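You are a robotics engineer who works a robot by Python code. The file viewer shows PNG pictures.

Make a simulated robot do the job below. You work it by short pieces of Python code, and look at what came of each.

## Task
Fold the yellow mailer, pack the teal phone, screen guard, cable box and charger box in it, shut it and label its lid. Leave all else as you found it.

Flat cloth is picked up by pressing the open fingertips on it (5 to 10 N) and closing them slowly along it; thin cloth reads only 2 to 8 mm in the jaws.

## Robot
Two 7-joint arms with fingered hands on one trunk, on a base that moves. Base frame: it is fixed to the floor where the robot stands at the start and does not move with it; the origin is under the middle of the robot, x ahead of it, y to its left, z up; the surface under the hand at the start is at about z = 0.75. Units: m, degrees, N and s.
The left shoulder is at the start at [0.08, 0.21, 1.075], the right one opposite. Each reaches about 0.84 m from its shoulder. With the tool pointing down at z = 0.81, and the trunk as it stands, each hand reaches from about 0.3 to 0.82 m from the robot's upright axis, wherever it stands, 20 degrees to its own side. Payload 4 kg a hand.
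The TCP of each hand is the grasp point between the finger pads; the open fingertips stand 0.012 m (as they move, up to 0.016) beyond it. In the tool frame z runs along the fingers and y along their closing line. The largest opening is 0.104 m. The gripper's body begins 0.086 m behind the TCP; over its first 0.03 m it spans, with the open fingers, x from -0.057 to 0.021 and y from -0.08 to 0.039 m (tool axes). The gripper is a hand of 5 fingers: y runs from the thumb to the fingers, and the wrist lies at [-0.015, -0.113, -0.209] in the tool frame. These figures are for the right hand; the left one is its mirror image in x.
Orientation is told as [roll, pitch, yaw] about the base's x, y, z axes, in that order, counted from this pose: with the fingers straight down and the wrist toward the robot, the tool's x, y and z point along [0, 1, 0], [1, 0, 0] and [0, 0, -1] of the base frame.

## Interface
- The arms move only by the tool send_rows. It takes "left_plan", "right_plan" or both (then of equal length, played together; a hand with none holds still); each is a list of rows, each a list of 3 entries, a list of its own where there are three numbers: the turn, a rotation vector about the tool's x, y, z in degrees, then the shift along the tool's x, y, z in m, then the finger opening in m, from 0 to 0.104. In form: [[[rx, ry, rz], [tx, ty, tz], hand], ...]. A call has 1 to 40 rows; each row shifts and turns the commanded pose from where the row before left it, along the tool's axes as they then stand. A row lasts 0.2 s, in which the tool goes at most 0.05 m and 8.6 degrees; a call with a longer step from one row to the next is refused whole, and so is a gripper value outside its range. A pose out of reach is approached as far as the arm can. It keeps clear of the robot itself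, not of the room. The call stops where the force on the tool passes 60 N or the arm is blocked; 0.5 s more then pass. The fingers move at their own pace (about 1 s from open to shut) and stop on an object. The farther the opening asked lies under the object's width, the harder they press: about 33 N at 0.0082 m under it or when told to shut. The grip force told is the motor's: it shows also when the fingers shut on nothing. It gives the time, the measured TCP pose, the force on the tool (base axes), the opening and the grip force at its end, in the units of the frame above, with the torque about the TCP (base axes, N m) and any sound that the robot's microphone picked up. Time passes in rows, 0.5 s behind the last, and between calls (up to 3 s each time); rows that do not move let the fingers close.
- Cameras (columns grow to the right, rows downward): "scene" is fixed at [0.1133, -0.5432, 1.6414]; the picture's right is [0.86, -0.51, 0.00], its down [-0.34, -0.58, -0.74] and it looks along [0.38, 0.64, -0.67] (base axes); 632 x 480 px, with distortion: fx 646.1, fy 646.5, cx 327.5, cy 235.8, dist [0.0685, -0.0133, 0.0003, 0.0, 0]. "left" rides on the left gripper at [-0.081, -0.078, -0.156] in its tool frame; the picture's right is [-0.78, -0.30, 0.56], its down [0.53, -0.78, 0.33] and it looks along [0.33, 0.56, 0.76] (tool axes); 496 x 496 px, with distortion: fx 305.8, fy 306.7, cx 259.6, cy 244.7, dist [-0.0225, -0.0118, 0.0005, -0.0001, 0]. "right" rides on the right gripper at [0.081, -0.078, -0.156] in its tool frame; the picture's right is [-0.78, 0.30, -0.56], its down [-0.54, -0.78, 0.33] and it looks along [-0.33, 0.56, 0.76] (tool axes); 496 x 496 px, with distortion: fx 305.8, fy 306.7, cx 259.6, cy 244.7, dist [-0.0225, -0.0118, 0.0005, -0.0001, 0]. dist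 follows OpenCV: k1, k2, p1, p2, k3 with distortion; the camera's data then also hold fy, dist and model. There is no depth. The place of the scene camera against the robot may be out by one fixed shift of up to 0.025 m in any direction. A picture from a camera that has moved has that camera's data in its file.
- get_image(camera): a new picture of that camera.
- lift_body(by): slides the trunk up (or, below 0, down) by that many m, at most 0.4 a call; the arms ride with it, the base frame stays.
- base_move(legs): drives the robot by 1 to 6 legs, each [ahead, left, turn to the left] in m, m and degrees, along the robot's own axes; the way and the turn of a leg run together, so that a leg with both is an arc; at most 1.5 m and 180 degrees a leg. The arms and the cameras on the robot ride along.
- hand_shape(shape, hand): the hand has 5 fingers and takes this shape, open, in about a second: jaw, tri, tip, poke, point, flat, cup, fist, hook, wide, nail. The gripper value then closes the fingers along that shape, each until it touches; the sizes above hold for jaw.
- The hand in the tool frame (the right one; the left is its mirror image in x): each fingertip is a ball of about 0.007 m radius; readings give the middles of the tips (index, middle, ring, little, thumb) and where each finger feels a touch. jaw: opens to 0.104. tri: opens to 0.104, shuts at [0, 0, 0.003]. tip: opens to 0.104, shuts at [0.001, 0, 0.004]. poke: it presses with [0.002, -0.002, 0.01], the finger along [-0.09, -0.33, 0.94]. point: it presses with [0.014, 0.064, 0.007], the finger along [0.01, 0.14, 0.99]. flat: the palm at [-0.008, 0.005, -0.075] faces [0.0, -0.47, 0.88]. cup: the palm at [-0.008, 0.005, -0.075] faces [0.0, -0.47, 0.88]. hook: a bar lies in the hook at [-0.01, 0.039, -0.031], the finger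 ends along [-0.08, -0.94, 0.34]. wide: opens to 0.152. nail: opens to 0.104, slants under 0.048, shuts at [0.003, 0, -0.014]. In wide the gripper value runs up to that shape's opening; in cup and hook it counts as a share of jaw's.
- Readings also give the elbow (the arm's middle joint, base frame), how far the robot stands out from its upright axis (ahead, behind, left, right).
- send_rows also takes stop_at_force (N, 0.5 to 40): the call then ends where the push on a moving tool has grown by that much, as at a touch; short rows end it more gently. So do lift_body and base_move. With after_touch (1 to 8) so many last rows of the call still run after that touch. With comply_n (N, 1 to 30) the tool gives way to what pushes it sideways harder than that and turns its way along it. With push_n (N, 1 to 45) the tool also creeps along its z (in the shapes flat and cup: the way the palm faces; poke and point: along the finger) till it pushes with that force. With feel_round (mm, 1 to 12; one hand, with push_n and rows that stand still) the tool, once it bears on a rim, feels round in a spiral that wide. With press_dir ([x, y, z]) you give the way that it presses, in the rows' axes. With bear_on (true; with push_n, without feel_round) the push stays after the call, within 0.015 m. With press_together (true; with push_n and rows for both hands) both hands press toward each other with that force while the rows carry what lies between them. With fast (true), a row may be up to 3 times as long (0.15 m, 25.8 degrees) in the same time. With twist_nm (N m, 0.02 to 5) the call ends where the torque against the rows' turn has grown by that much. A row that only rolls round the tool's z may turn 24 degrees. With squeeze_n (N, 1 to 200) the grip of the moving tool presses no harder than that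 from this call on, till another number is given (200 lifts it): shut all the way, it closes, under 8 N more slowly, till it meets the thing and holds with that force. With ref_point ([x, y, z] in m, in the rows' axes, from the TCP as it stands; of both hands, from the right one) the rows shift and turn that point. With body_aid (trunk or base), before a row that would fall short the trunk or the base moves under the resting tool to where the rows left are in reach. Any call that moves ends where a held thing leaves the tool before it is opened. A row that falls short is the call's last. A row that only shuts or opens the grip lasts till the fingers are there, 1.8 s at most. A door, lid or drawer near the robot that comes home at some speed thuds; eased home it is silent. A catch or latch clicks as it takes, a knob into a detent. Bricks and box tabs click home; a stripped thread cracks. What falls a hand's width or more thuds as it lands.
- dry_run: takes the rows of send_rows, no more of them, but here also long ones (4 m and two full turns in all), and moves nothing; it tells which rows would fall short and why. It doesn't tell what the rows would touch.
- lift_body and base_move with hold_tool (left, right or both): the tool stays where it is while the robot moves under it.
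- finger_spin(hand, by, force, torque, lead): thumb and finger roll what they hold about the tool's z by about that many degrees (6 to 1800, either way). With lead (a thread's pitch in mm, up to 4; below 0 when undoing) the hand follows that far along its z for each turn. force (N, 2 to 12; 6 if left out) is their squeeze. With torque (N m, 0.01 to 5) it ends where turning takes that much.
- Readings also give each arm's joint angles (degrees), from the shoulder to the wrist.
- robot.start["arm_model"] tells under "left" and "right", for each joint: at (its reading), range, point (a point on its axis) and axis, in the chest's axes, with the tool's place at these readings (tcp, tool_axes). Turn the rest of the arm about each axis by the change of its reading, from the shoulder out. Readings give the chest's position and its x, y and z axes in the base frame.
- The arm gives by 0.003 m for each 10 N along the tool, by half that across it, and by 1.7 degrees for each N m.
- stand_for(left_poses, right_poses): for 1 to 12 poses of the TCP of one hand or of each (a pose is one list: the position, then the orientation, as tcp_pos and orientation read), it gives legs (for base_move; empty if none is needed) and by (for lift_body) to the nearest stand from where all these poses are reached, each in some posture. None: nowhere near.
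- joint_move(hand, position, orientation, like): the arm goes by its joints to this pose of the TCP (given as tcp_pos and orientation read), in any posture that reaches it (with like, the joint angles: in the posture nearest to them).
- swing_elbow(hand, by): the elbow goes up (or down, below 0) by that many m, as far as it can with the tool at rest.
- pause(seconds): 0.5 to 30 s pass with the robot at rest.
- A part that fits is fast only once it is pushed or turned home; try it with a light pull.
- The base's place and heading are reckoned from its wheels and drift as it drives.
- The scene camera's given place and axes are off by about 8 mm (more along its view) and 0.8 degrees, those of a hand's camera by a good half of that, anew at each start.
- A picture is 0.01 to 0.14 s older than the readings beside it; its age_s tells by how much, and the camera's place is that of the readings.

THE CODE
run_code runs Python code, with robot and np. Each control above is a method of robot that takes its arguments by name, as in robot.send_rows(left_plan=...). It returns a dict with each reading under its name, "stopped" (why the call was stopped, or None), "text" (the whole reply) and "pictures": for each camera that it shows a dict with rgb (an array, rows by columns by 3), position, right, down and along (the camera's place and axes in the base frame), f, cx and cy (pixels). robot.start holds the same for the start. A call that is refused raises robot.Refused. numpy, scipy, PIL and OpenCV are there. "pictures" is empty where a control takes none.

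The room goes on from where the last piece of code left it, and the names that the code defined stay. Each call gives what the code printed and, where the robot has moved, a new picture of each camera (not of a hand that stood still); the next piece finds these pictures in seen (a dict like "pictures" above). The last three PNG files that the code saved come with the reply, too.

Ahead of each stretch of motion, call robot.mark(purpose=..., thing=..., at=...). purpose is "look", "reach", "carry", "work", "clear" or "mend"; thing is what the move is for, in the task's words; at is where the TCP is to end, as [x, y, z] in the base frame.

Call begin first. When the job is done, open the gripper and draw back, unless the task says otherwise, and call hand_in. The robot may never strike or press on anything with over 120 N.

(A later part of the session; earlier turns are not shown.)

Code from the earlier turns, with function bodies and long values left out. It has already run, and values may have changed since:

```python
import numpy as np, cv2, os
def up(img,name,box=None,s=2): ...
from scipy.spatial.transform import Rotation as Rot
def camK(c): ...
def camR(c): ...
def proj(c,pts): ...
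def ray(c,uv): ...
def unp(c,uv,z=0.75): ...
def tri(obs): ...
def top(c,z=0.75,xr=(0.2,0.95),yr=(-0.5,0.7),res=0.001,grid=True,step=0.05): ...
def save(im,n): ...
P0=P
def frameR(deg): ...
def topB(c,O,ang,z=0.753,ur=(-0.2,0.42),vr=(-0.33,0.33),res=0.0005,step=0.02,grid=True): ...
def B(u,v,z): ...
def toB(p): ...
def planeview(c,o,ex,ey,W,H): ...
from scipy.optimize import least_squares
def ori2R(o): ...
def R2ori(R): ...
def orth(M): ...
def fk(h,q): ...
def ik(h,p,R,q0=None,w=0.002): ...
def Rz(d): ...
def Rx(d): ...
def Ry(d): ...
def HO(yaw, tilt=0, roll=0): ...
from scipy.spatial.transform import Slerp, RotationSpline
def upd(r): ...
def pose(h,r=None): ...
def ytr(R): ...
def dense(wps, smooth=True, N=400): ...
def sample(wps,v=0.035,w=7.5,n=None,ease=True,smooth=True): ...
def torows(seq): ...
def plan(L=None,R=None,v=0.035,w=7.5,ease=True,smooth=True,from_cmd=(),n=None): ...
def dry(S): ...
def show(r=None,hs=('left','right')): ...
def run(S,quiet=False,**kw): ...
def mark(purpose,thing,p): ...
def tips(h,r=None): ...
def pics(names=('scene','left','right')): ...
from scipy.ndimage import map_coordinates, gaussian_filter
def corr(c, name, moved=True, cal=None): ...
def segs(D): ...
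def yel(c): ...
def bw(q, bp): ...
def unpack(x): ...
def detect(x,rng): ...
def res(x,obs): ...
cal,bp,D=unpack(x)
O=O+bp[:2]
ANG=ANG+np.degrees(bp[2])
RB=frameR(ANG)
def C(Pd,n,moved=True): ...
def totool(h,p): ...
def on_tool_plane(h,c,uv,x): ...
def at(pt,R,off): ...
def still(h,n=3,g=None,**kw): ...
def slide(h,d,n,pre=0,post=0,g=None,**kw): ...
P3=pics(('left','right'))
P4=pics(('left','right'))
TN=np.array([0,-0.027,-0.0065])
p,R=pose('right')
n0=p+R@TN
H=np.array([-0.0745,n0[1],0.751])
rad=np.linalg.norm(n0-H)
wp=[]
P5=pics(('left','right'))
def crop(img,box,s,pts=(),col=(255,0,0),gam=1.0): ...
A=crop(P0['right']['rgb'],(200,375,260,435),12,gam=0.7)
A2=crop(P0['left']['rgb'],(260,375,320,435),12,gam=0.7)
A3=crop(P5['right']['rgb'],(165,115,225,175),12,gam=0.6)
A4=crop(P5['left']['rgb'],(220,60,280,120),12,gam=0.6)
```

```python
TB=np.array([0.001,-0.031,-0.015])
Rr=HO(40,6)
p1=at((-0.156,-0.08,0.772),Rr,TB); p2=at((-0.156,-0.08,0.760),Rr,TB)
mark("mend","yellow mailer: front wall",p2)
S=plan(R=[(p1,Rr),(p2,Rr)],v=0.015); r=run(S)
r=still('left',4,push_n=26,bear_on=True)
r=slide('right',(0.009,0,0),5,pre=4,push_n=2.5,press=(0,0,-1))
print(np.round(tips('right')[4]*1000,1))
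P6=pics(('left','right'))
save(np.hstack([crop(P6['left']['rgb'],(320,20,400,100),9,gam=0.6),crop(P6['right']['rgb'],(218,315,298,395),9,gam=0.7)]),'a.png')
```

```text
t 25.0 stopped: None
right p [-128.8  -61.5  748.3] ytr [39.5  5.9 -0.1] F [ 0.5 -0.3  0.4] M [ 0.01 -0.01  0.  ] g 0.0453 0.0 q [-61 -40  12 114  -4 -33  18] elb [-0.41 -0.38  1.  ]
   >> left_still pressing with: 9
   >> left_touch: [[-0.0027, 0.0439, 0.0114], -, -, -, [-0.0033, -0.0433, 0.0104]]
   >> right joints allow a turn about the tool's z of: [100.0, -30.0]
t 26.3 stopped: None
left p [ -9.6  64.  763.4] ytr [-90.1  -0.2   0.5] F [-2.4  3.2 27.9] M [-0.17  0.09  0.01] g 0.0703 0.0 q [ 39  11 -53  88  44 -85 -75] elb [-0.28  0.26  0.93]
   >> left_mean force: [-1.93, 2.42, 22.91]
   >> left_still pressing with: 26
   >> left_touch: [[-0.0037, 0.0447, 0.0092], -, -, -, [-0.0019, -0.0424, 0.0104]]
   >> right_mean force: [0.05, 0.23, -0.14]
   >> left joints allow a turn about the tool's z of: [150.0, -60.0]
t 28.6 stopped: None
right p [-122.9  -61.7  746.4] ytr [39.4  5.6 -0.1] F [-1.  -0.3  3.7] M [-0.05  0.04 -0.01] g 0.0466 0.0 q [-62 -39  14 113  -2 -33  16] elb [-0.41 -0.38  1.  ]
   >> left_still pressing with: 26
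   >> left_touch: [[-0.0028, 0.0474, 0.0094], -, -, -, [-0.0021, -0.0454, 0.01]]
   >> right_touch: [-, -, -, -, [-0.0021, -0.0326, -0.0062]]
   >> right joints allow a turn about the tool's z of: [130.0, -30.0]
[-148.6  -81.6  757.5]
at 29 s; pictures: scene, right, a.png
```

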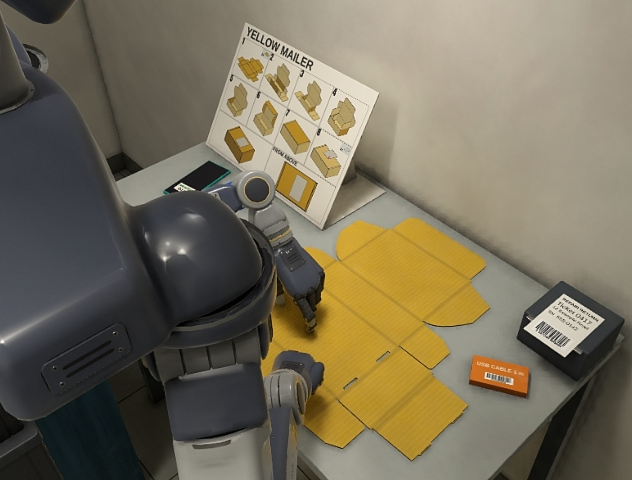

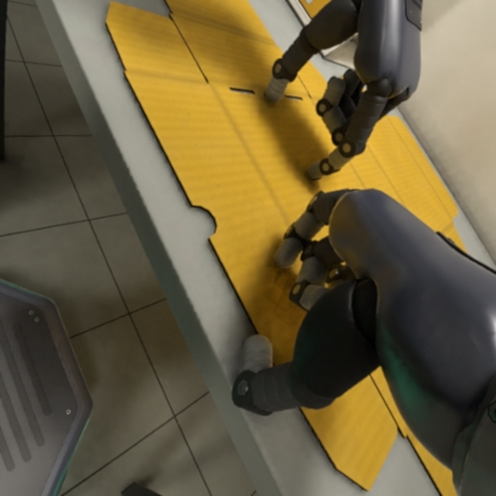

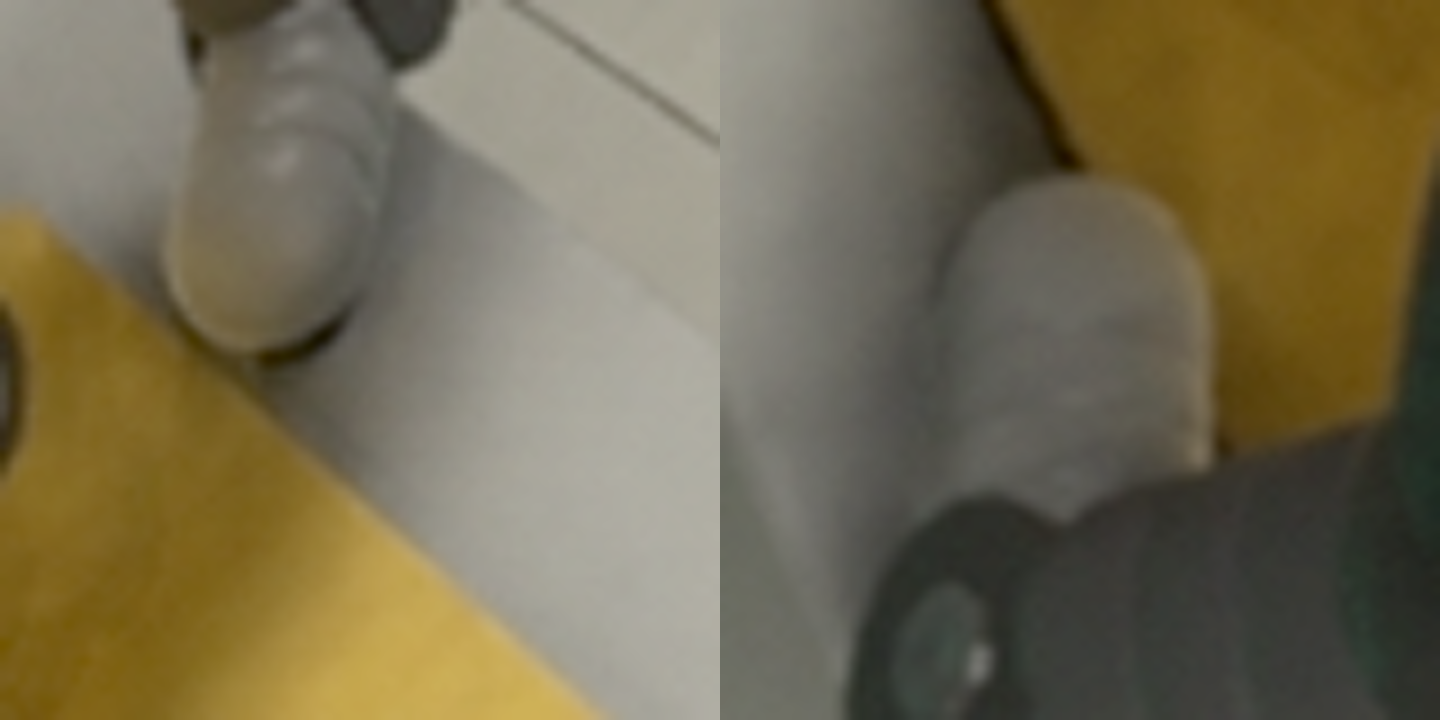

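```python
r=slide('right',(0.005,0,0),5,post=2,push_n=2.5,press=(0,0,-1))
print(np.round(tips('right')[4]*1000,1))
P7=pics(('left','right'))
A=P6['left']['rgb'];Bq=P7['left']['rgb']
up(np.stack([A[...,0],Bq[...,0],Bq[...,0]],-1),'d.png',(300,0,496,200),s=4)
save(np.hstack([crop(P7['left']['rgb'],(320,20,400,100),9,gam=0.6),crop(P7['right']['rgb'],(218,315,298,395),9,gam=0.7)]),'a.png')
```

```text
t 30.5 stopped: None
right p [-119.2  -61.7  746.9] ytr [39.5  5.8 -0.2] F [-5.  -1.   0.6] M [-0.01 -0.04 -0.06] g 0.0463 0.1 q [-63 -38  15 113  -2 -34  16] elb [-0.41 -0.38  1.  ]
   >> left_mean force: [1.14, -3.27, 25.57]
   >> left_still pressing with: 26
   >> left_touch: [[-0.0034, 0.0469, 0.0101], -, -, -, [-0.0023, -0.0463, 0.0106]]
   >> right_mean force: [-3.61, -1.33, 1.94]
   >> right_touch: [-, -, -, -, [-0.0006, -0.0284, -0.0086]]
   >> right joints allow a turn about the tool's z of: [240.0, -30.0]
[-146.   -80.2  758.3]
at 30 s; pictures: scene, right, d.png, a.png
```

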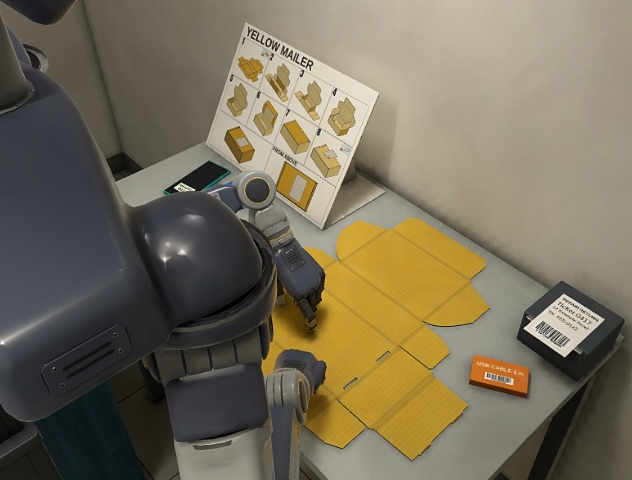

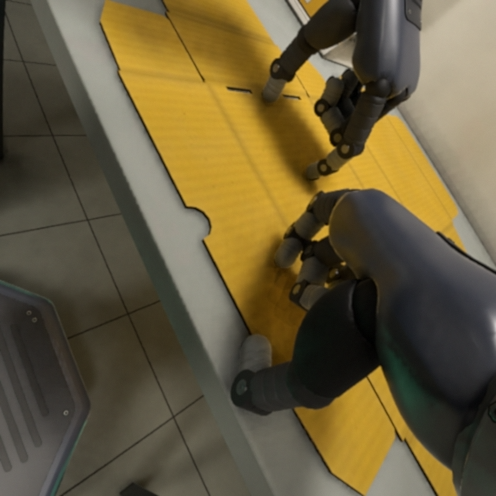

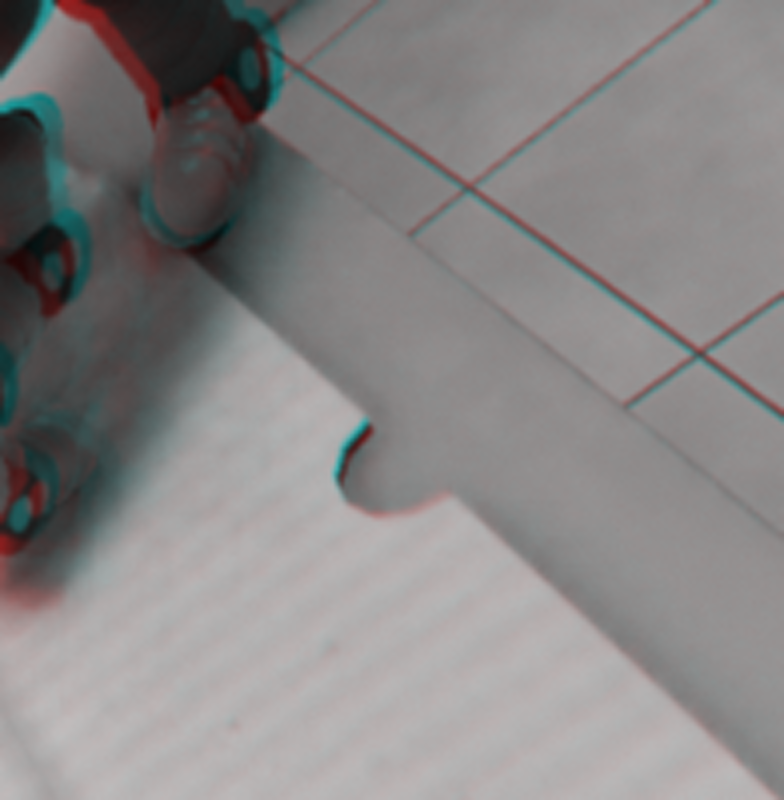

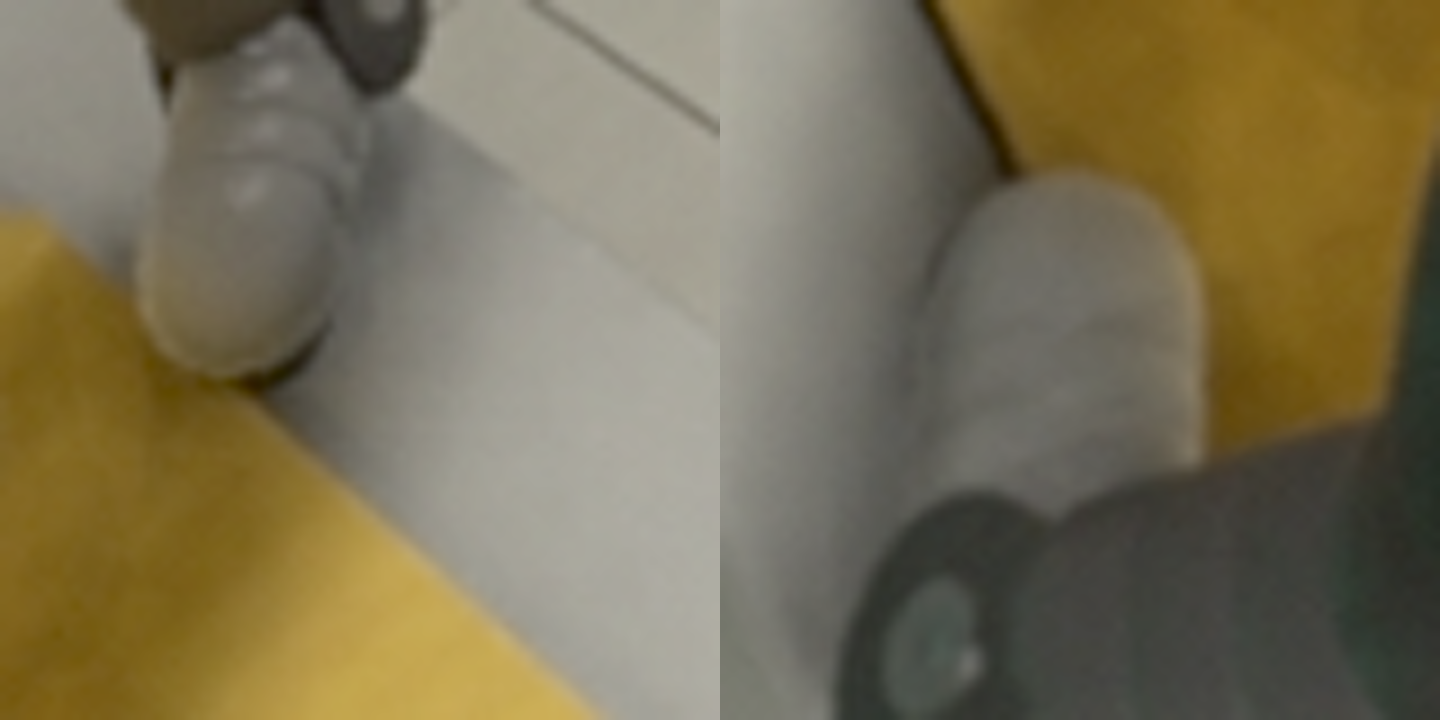

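```python
mark("work","yellow mailer: front wall",(-0.116,-0.062,0.769))
p,R=pose('right')
wp=[(p+np.array([72.5e-3*(1-np.cos(t)),0,72.5e-3*np.sin(t)]),R) for t in np.radians([4,9,13,18])]
r=run(plan(R=wp,v=0.003),push_n=6,press_dir=[float(x) for x in R.T@np.array([1,0,0.])])
P8=pics(('left','right'))
up(P8['left']['rgb'],'l.png',(240,0,496,200),s=4)
```

```text
t 32.8 stopped: None
right p [-115.7  -62.6  766. ] ytr [39.3  5.6  0.1] F [-4.3 -0.7 -3.6] M [ 0.05 -0.09 -0.07] g 0.0459 0.0 q [-64 -39  17 116   0 -37  15] elb [-0.4  -0.38  1.  ]
   >> left_still pressing with: 26
   >> left_touch: [[-0.0029, 0.0446, 0.0106], -, -, -, [-0.0022, -0.0464, 0.0106]]
   >> right_touch: [-, -, -, -, [-0.0032, -0.026, -0.0079]]
   >> right joints allow a turn about the tool's z of: [110.0, -90.0]
at 33 s; pictures: scene, right, l.png
```

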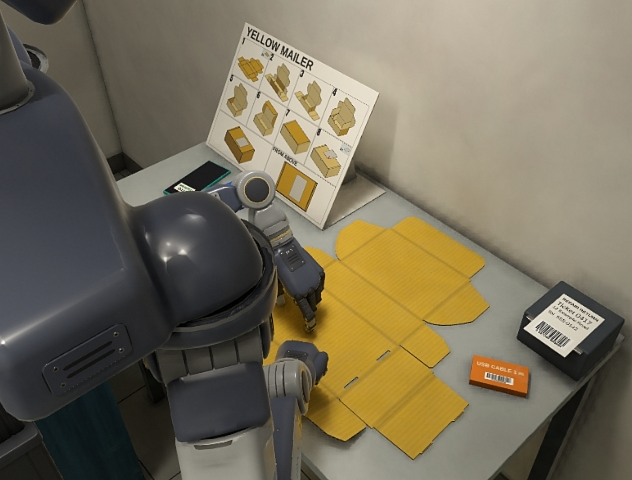

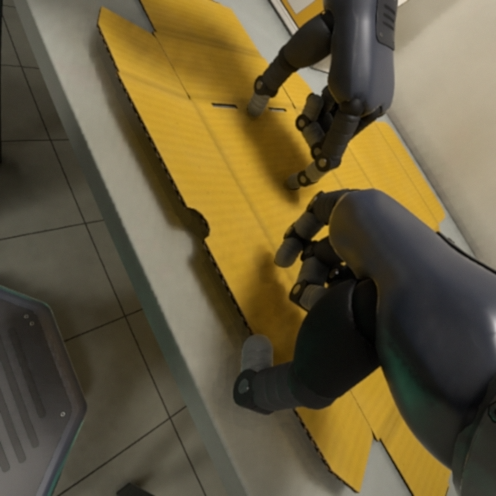

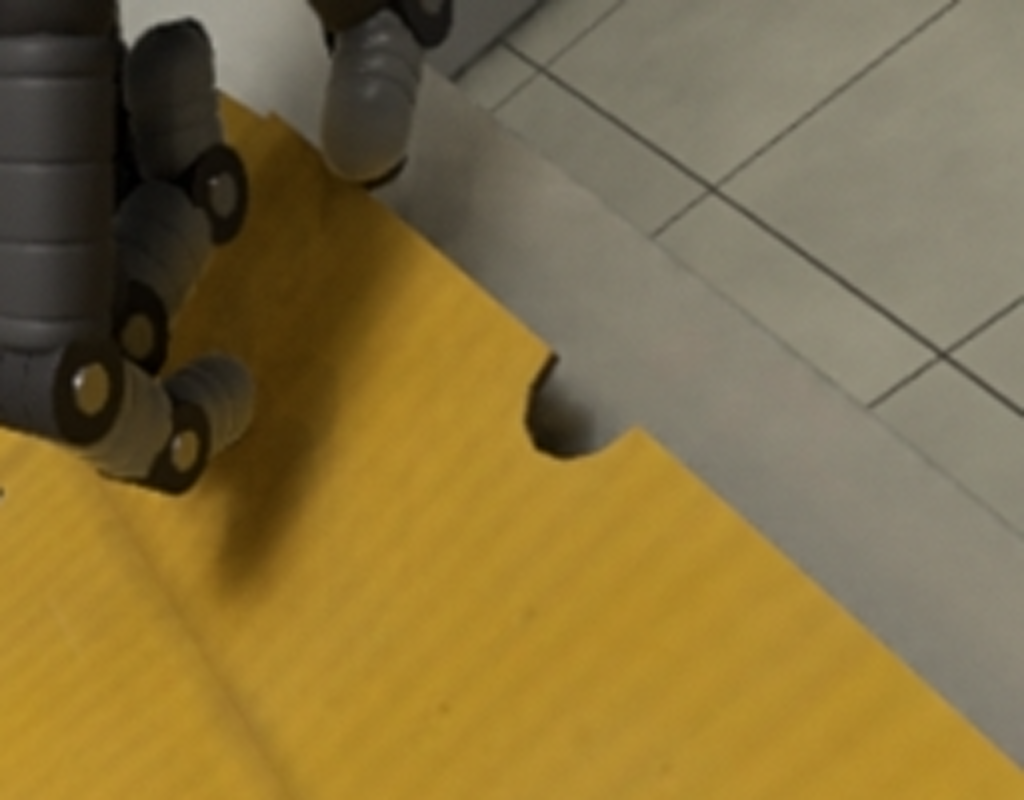

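```python
def arc(h,H,e_out,th0,th1,off,dr=0,Rend=None,k=6,rad=None):
    # arc of the tool point 'off' about hinge through H; e_out: horizontal unit vector of the flat flap
    p,R=pose(h); q=p+R@off; e=np.array(e_out,float); up_=np.array([0,0,1.])
    d=q-np.array(H); a=d@e; b=d@up_; rest=d-a*e-b*up_; r0=np.hypot(a,b); t0=np.degrees(np.arctan2(b,a))
    print('arc from r=%.1f th=%.1f'%(r0*1000,t0))
    r1=r0+dr if rad is None else rad
    sl=Slerp([0,1],Rot.from_matrix([R,R if Rend is None else Rend])); out=[]
    for s in np.linspace(0,1,k+1)[1:]:
        t=np.radians(t0+(th1-t0)*s); rr=r0+(r1-r0)*s; Rs=sl(s).as_matrix()
        out.append((np.array(H)+rest+rr*(np.cos(t)*e+np.sin(t)*up_)-Rs@off,Rs))
    return out
def pd(h,d): return [float(x) for x in pose(h)[1].T@np.array(d,float)]
HF=np.array([-0.0705,-0.08,0.752]); TC=np.array([-0.003,-0.0265,-0.008])
wp=arc('right',HF,(-1,0,0),None,45,TC)
mark("work","yellow mailer: front wall",wp[-1][0])
t=np.radians(32)
r=run(plan(R=wp,v=0.006),push_n=5,press_dir=pd('right',(np.cos(t),0,-np.sin(t))))
P9=pics(('left','right'))
up(P9['left']['rgb'],'l.png',(200,0,496,300),s=3)
```

```text
arc from r=67.1 th=16.8
t 34.6 stopped: None
right p [-96.4 -62.3 794.7] ytr [39.4  5.6 -0.1] F [-4.8 -1.4 -0.2] M [ 0.02 -0.02 -0.06] g 0.0454 0.0 q [-68 -37  24 120   7 -44  11] elb [-0.39 -0.38  0.99]
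   >> left_still pressing with: 26
   >> left_touch: [[-0.0027, 0.0445, 0.0108], -, -, -, [-0.0033, -0.0459, 0.0097]]
   >> right_touch: [-, -, -, -, [-0.0025, -0.0256, -0.0081]]
   >> right joints allow a turn about the tool's z of: [100.0, -80.0]
at 35 s; pictures: scene, right, l.png
```

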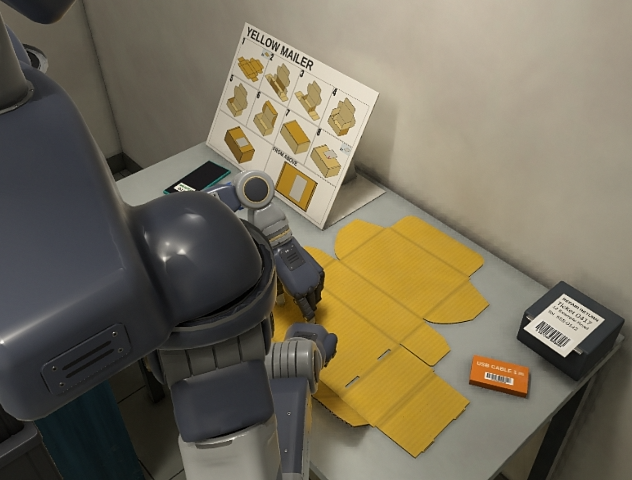

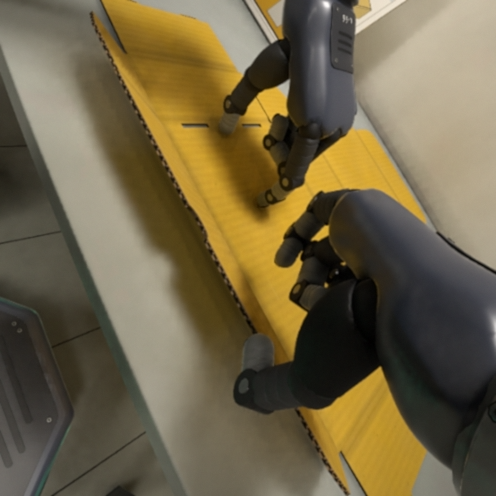

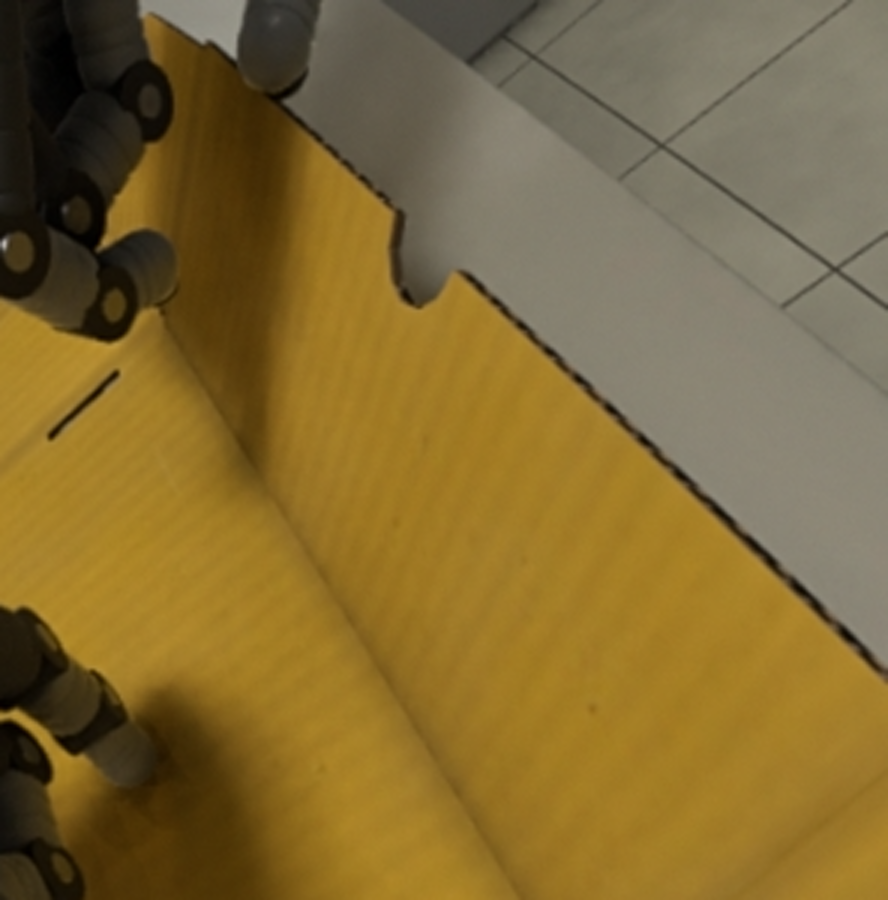

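```python
DM=D.copy()
def fitblank(views,keep=lambda a,b:True,bp0=(0,0,0),z=0.7527,rngs=(0.012,0.006,0.003,0.003)):
    xx=np.array(bp0,float); SG=[s for s in segs(DM) if keep(s[0],s[1])]
    def det(xx,rng):
        bp=np.r_[xx,z]; obs=[]
        for vi,cc in enumerate(views):
            Y=yel(cc); im=cc['rgb'].astype(float)
            for si,(a,b,nn) in enumerate(SG):
                slot=np.linalg.norm(a-b)<0.03 and abs(abs(a[1])-.11)<.004
                if slot and rng>0.004: continue
                for t in np.linspace(0,1,4):
                    q=a+(b-a)*t; ds=np.linspace(-rng,rng,41); uv=proj(cc,bw(q+ds[:,None]*nn,bp))
                    if uv.min()<3 or uv[:,0].max()>Y.shape[1]-4 or uv[:,1].max()>Y.shape[0]-4: continue
                    y=map_coordinates(Y,[uv[:,1],uv[:,0]],order=1); hi=y[:5].mean(); lo=y[-12:].min()
                    if hi<55 or lo>0.45*hi: continue
                    if not slot and map_coordinates(im[...,1],[uv[-3:,1],uv[-3:,0]],order=1).mean()<70: continue
                    k=np.argmax(y<(hi+lo)/2)
                    if k==0: continue
                    f=(y[k-1]-(hi+lo)/2)/(y[k-1]-y[k]); obs.append((vi,si,t,uv[k-1]+(uv[k]-uv[k-1])*f))
        return obs
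    def rs(xx,obs):
        bp=np.r_[xx,z]; out=[]
        for vi,si,t,uv in obs:
            a,b,nn=SG[si]; pp=proj(views[vi],bw([a+(b-a)*t,a+(b-a)*(t+.05)],bp)); d=pp[1]-pp[0]; d/=np.linalg.norm(d); e=uv-pp[0]
            out.append(e[0]*d[1]-e[1]*d[0])
        return np.array(out)
    for rng in rngs:
        obs=det(xx,rng); xx=least_squares(rs,xx,args=(obs,),loss='soft_l1',f_scale=0.5,x_scale=0.01).x
    print('n',len(obs),'med',np.median(abs(rs(xx,obs))).round(2),'shift(u,v) mm',np.round(xx[:2]@RB[:2,:2]*1000,1),'turn',np.degrees(xx[2]).round(2))
    return xx
sc=corr(seen['scene'],'scene')
bpn=fitblank([sc],keep=lambda a,b:a[0]>-0.08 and b[0]>-0.08,bp0=(0.006,0,0.035))
save(topB(sc,O,ANG,res=0.0006),'t.png')
```

```text
n 57 med 0.07 shift(u,v) mm [6.1 1.6] turn 2.16
at 35 s; pictures: t.png
```

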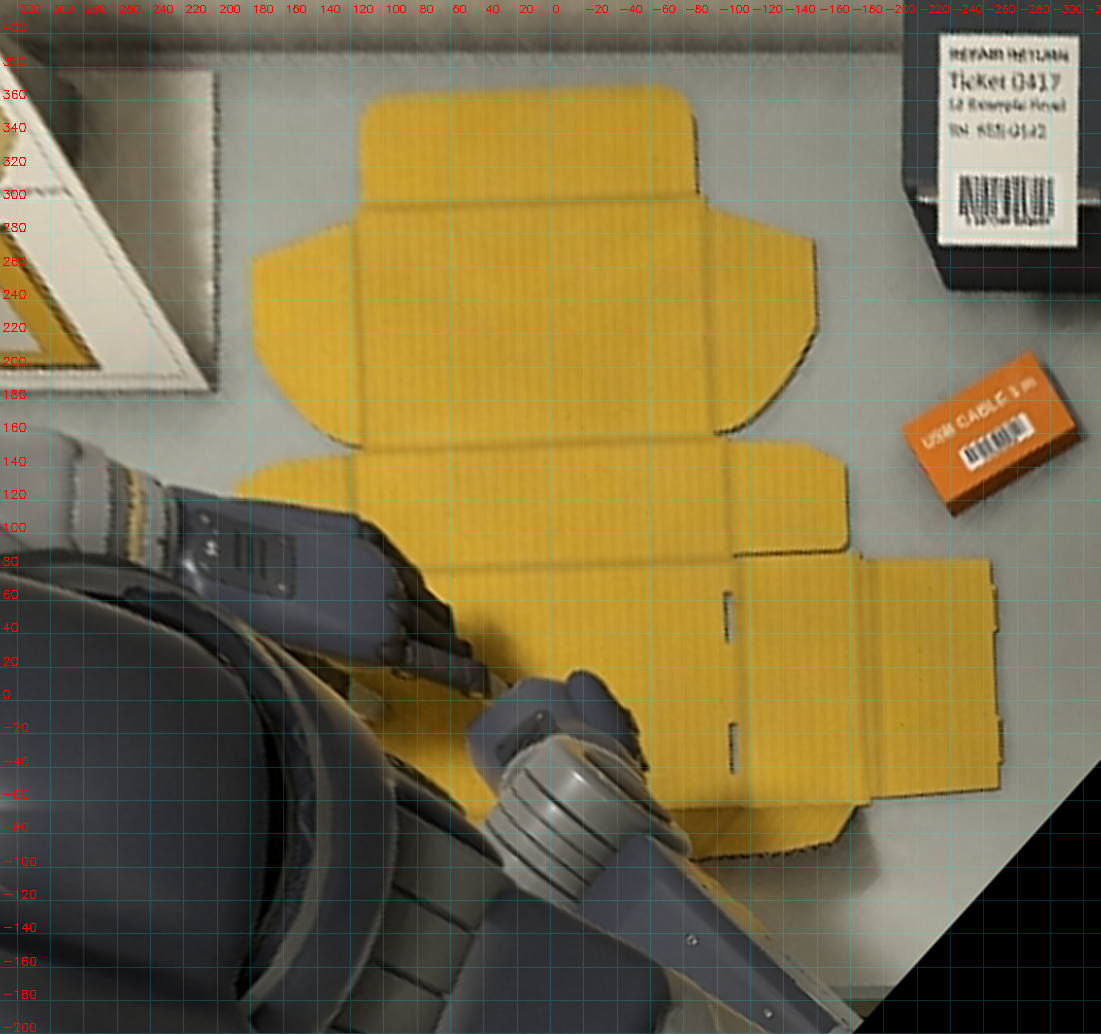

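```python
HF=np.array([-0.0655,-0.08,0.753]); eo=Rz(2.2)@np.array([-1,0,0.])
wp=arc('right',HF,eo,None,80,TC)
t=np.radians(64)
mark("work","yellow mailer: front wall",(-0.02,-0.07,0.81))
r=run(plan(R=wp,v=0.009,ease=False),push_n=3.5,press_dir=pd('right',(np.cos(t),0,-np.sin(t))))
if np.linalg.norm(r['right_ft_force'])>1.8:
    wp=arc('right',HF,eo,None,114,TC,Rend=HO(18,6))
    t=np.radians(97)
    r=run(plan(R=wp,v=0.009,w=5,ease=False),push_n=2.5,press_dir=pd('right',(np.cos(t),0,-np.sin(t))))
P10=pics(('left','right'))
up(P10['left']['rgb'],'l.png',s=2)
```

```text
arc from r=68.7 th=43.3
t 36.0 stopped: None
right p [-57.1 -60.  815.1] ytr [39.4  5.6  0. ] F [-3.6 -1.5 -0.4] M [ 0.03 -0.01 -0.05] g 0.0451 0.0 q [-73 -30  36 119  15 -52   2] elb [-0.37 -0.36  0.97]
   >> left_still pressing with: 26
   >> left_touch: [[-0.0029, 0.0452, 0.0105], -, -, -, [-0.0044, -0.0449, 0.0099]]
   >> right_touch: [-, -, -, -, [-0.0022, -0.0252, -0.0078]]
   >> right joints allow a turn about the tool's z of: [100.0, -60.0]
arc from r=68.3 th=81.0
t 37.7 stopped: None
right p [-13.5 -66.3 810.6] ytr [18.2  6.6  0.1] F [-2.4  0.3  2.2] M [-0.02  0.06 -0.04] g 0.046 0.1 q [-64 -20  29 115  -6 -57  23] elb [-0.37 -0.3   0.94]
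   >> left_still pressing with: 26
   >> left_touch: [[-0.0035, 0.0468, 0.0098], -, -, -, [-0.0027, -0.045, 0.0117]]
   >> right_touch: [-, -, -, -, [-0.0031, -0.0264, -0.0063]]
   >> right joints allow a turn about the tool's z of: [100.0, -60.0]
at 38 s; pictures: scene, right, l.png
```

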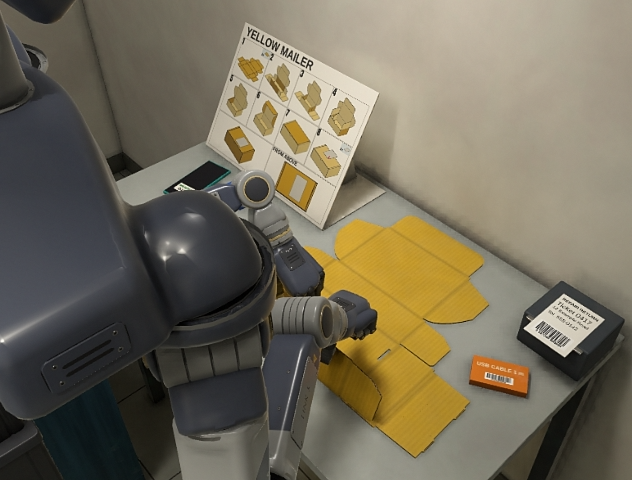

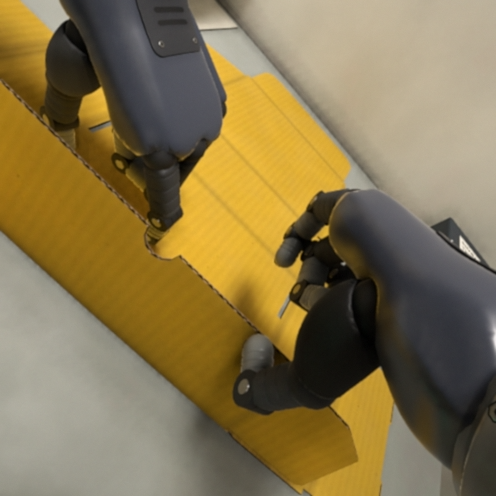

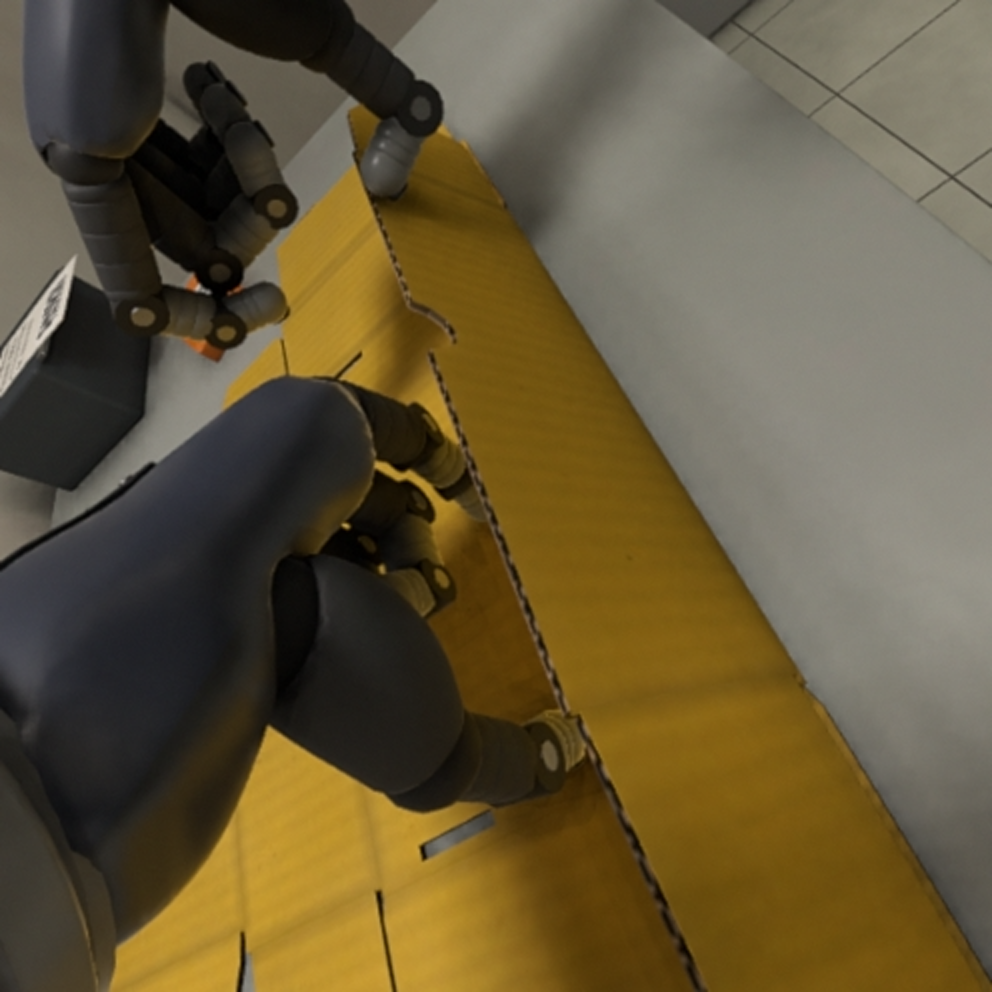

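```python
wp=arc('right',HF,eo,None,68,TC,dr=-0.004)
mark("clear","yellow mailer: front wall",wp[-1][0])
r=run(plan(R=wp,v=0.015))
P11=pics()
up(P11['left']['rgb'],'l.png',s=2)
up(P11['right']['rgb'],'r.png',s=2)
```

```text
arc from r=68.1 th=113.5
t 39.8 stopped: None
right p [-60.9 -66.7 806.9] ytr [18.3  6.7  0.2] F [-1.  -0.2  0.2] M [-0.01 -0.03  0.01] g 0.046 0.0 q [-62 -29  18 120 -15 -54  35] elb [-0.39 -0.34  0.97]
   >> left_still pressing with: 26
   >> left_touch: [[-0.0028, 0.0452, 0.0095], -, -, -, [-0.0026, -0.0447, 0.0104]]
   >> right_touch: [-, -, -, -, [-0.0011, -0.0239, -0.0158]]
   >> right joints allow a turn about the tool's z of: [80.0, -80.0]
at 40 s; pictures: scene, right, l.png, r.png
```

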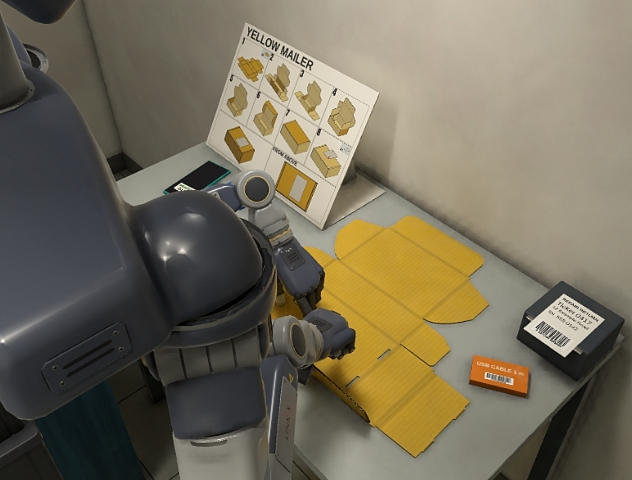

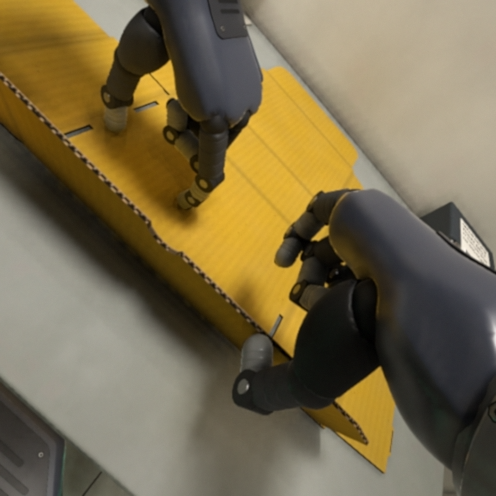

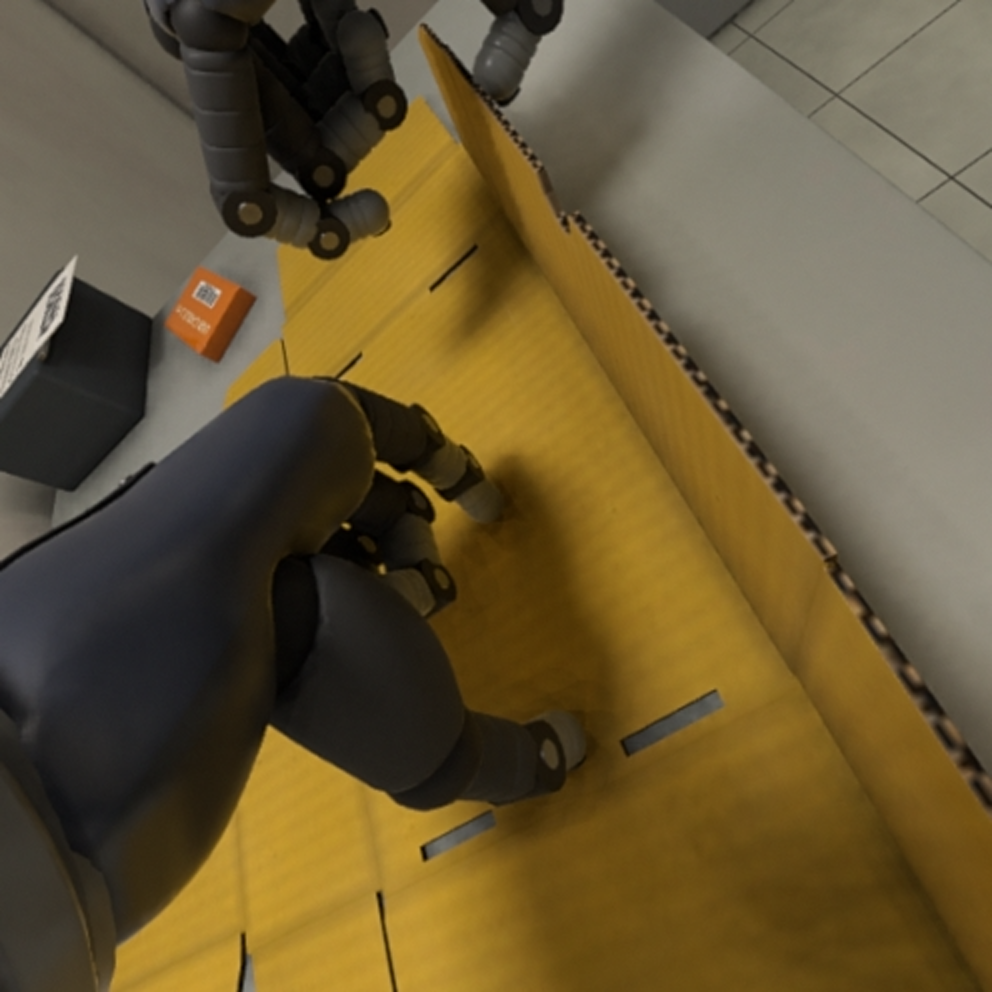

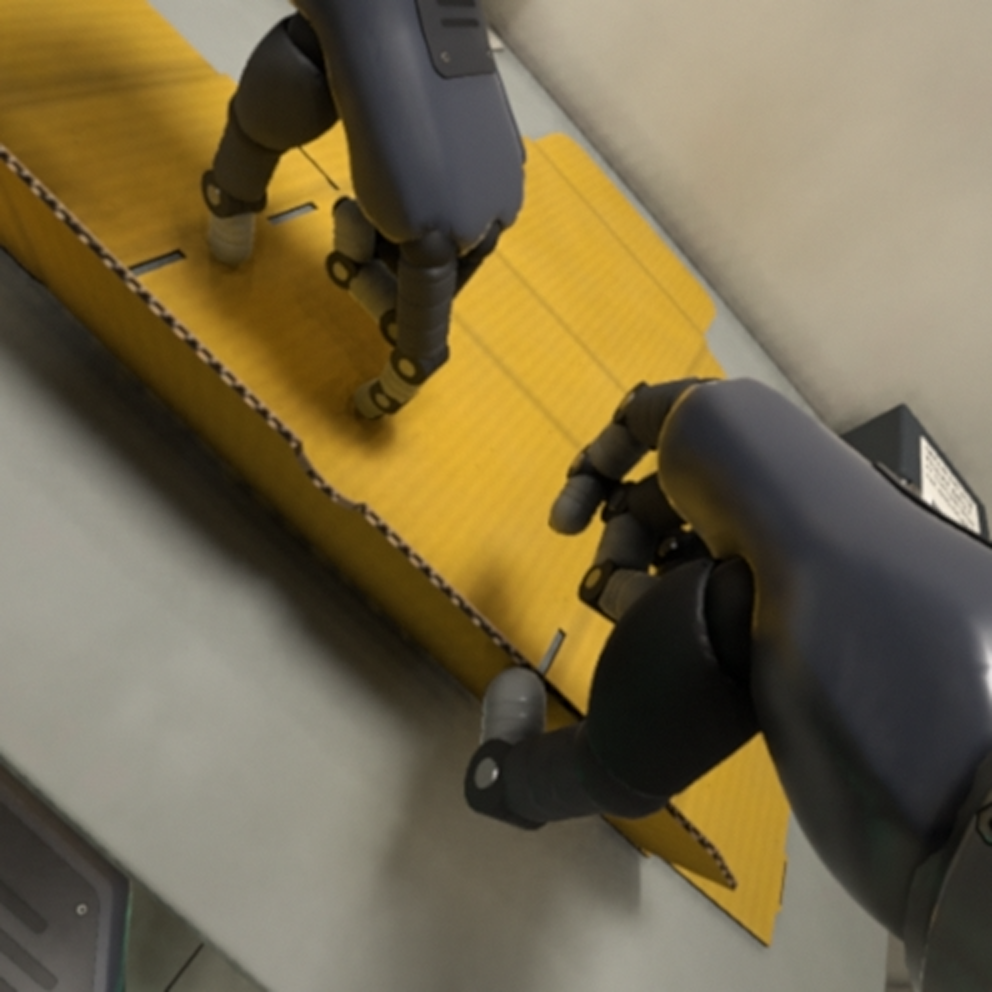

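```python
sc=C(P11,'scene')
bpn=fitblank([sc],keep=lambda a,b:a[0]>-0.08 and b[0]>-0.08,bp0=bpn)
def setframe(bp):
    global O,ANG,RB
    O=O+np.array(bp[:2]); ANG=ANG+np.degrees(bp[2]); RB=frameR(ANG); print('frame',O,ANG)
O_T,ANG_T=O.copy(),ANG   # the table's frame, for the things lying on it
setframe(bpn)
IB=np.array([0.0007,0.0296,-0.0141])
Rr=HO(19,-6); nrm=np.array([0.936,-0.353,0]); E=np.array([0.273,-0.140,0])
ph=at(E+nrm*0.011+[0,0,0.775],Rr,IB)
mark("reach","yellow mailer: lid and back wall",ph)
S=plan(R=[((-0.070,-0.075,0.845),HO(17,4)),((0.09,-0.125,0.85),HO(18,0)),(ph+[-0.02,0,0.035],Rr),(ph,Rr)])
dry(S); r=run(S)
P12=pics()
save(topB(C(P12,'right'),O,ANG,ur=(0.14,0.4),vr=(-0.26,0.0),res=0.0003,step=0.01),'t.png')
up(P12['left']['rgb'],'l.png',s=2)
```

```text
n 57 med 0.05 shift(u,v) mm [6.2 1.6] turn 2.18
frame [0.4773609  0.09213063] 14.276077570807626
13 rows; every row is in reach
right fingertips at the last pose, as now bent (base frame): [[0.786, 0.021, 0.773], [0.767, -0.003, 0.81], [0.774, -0.018, 0.819], [0.78, -0.028, 0.825], [0.736, -0.012, 0.781]]
t 43.4 stopped: None
right p [ 253.  -153.9  763. ] ytr [19.  -6.2 -0.2] F [ 0.6  0.  -0.7] M [-0.03  0.01  0.01] g 0.046 0.0 q [-18  49  47  40 -15 -55 -39] elb [-0.12 -0.12  1.02]
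   >> left_still pressing with: 26
   >> left_touch: [[-0.0026, 0.0463, 0.0104], -, -, -, [-0.0028, -0.0449, 0.0099]]
   >> right joints allow a turn about the tool's z of: [70.0, -30.0]
at 43 s; pictures: scene, right, t.png, l.png
```

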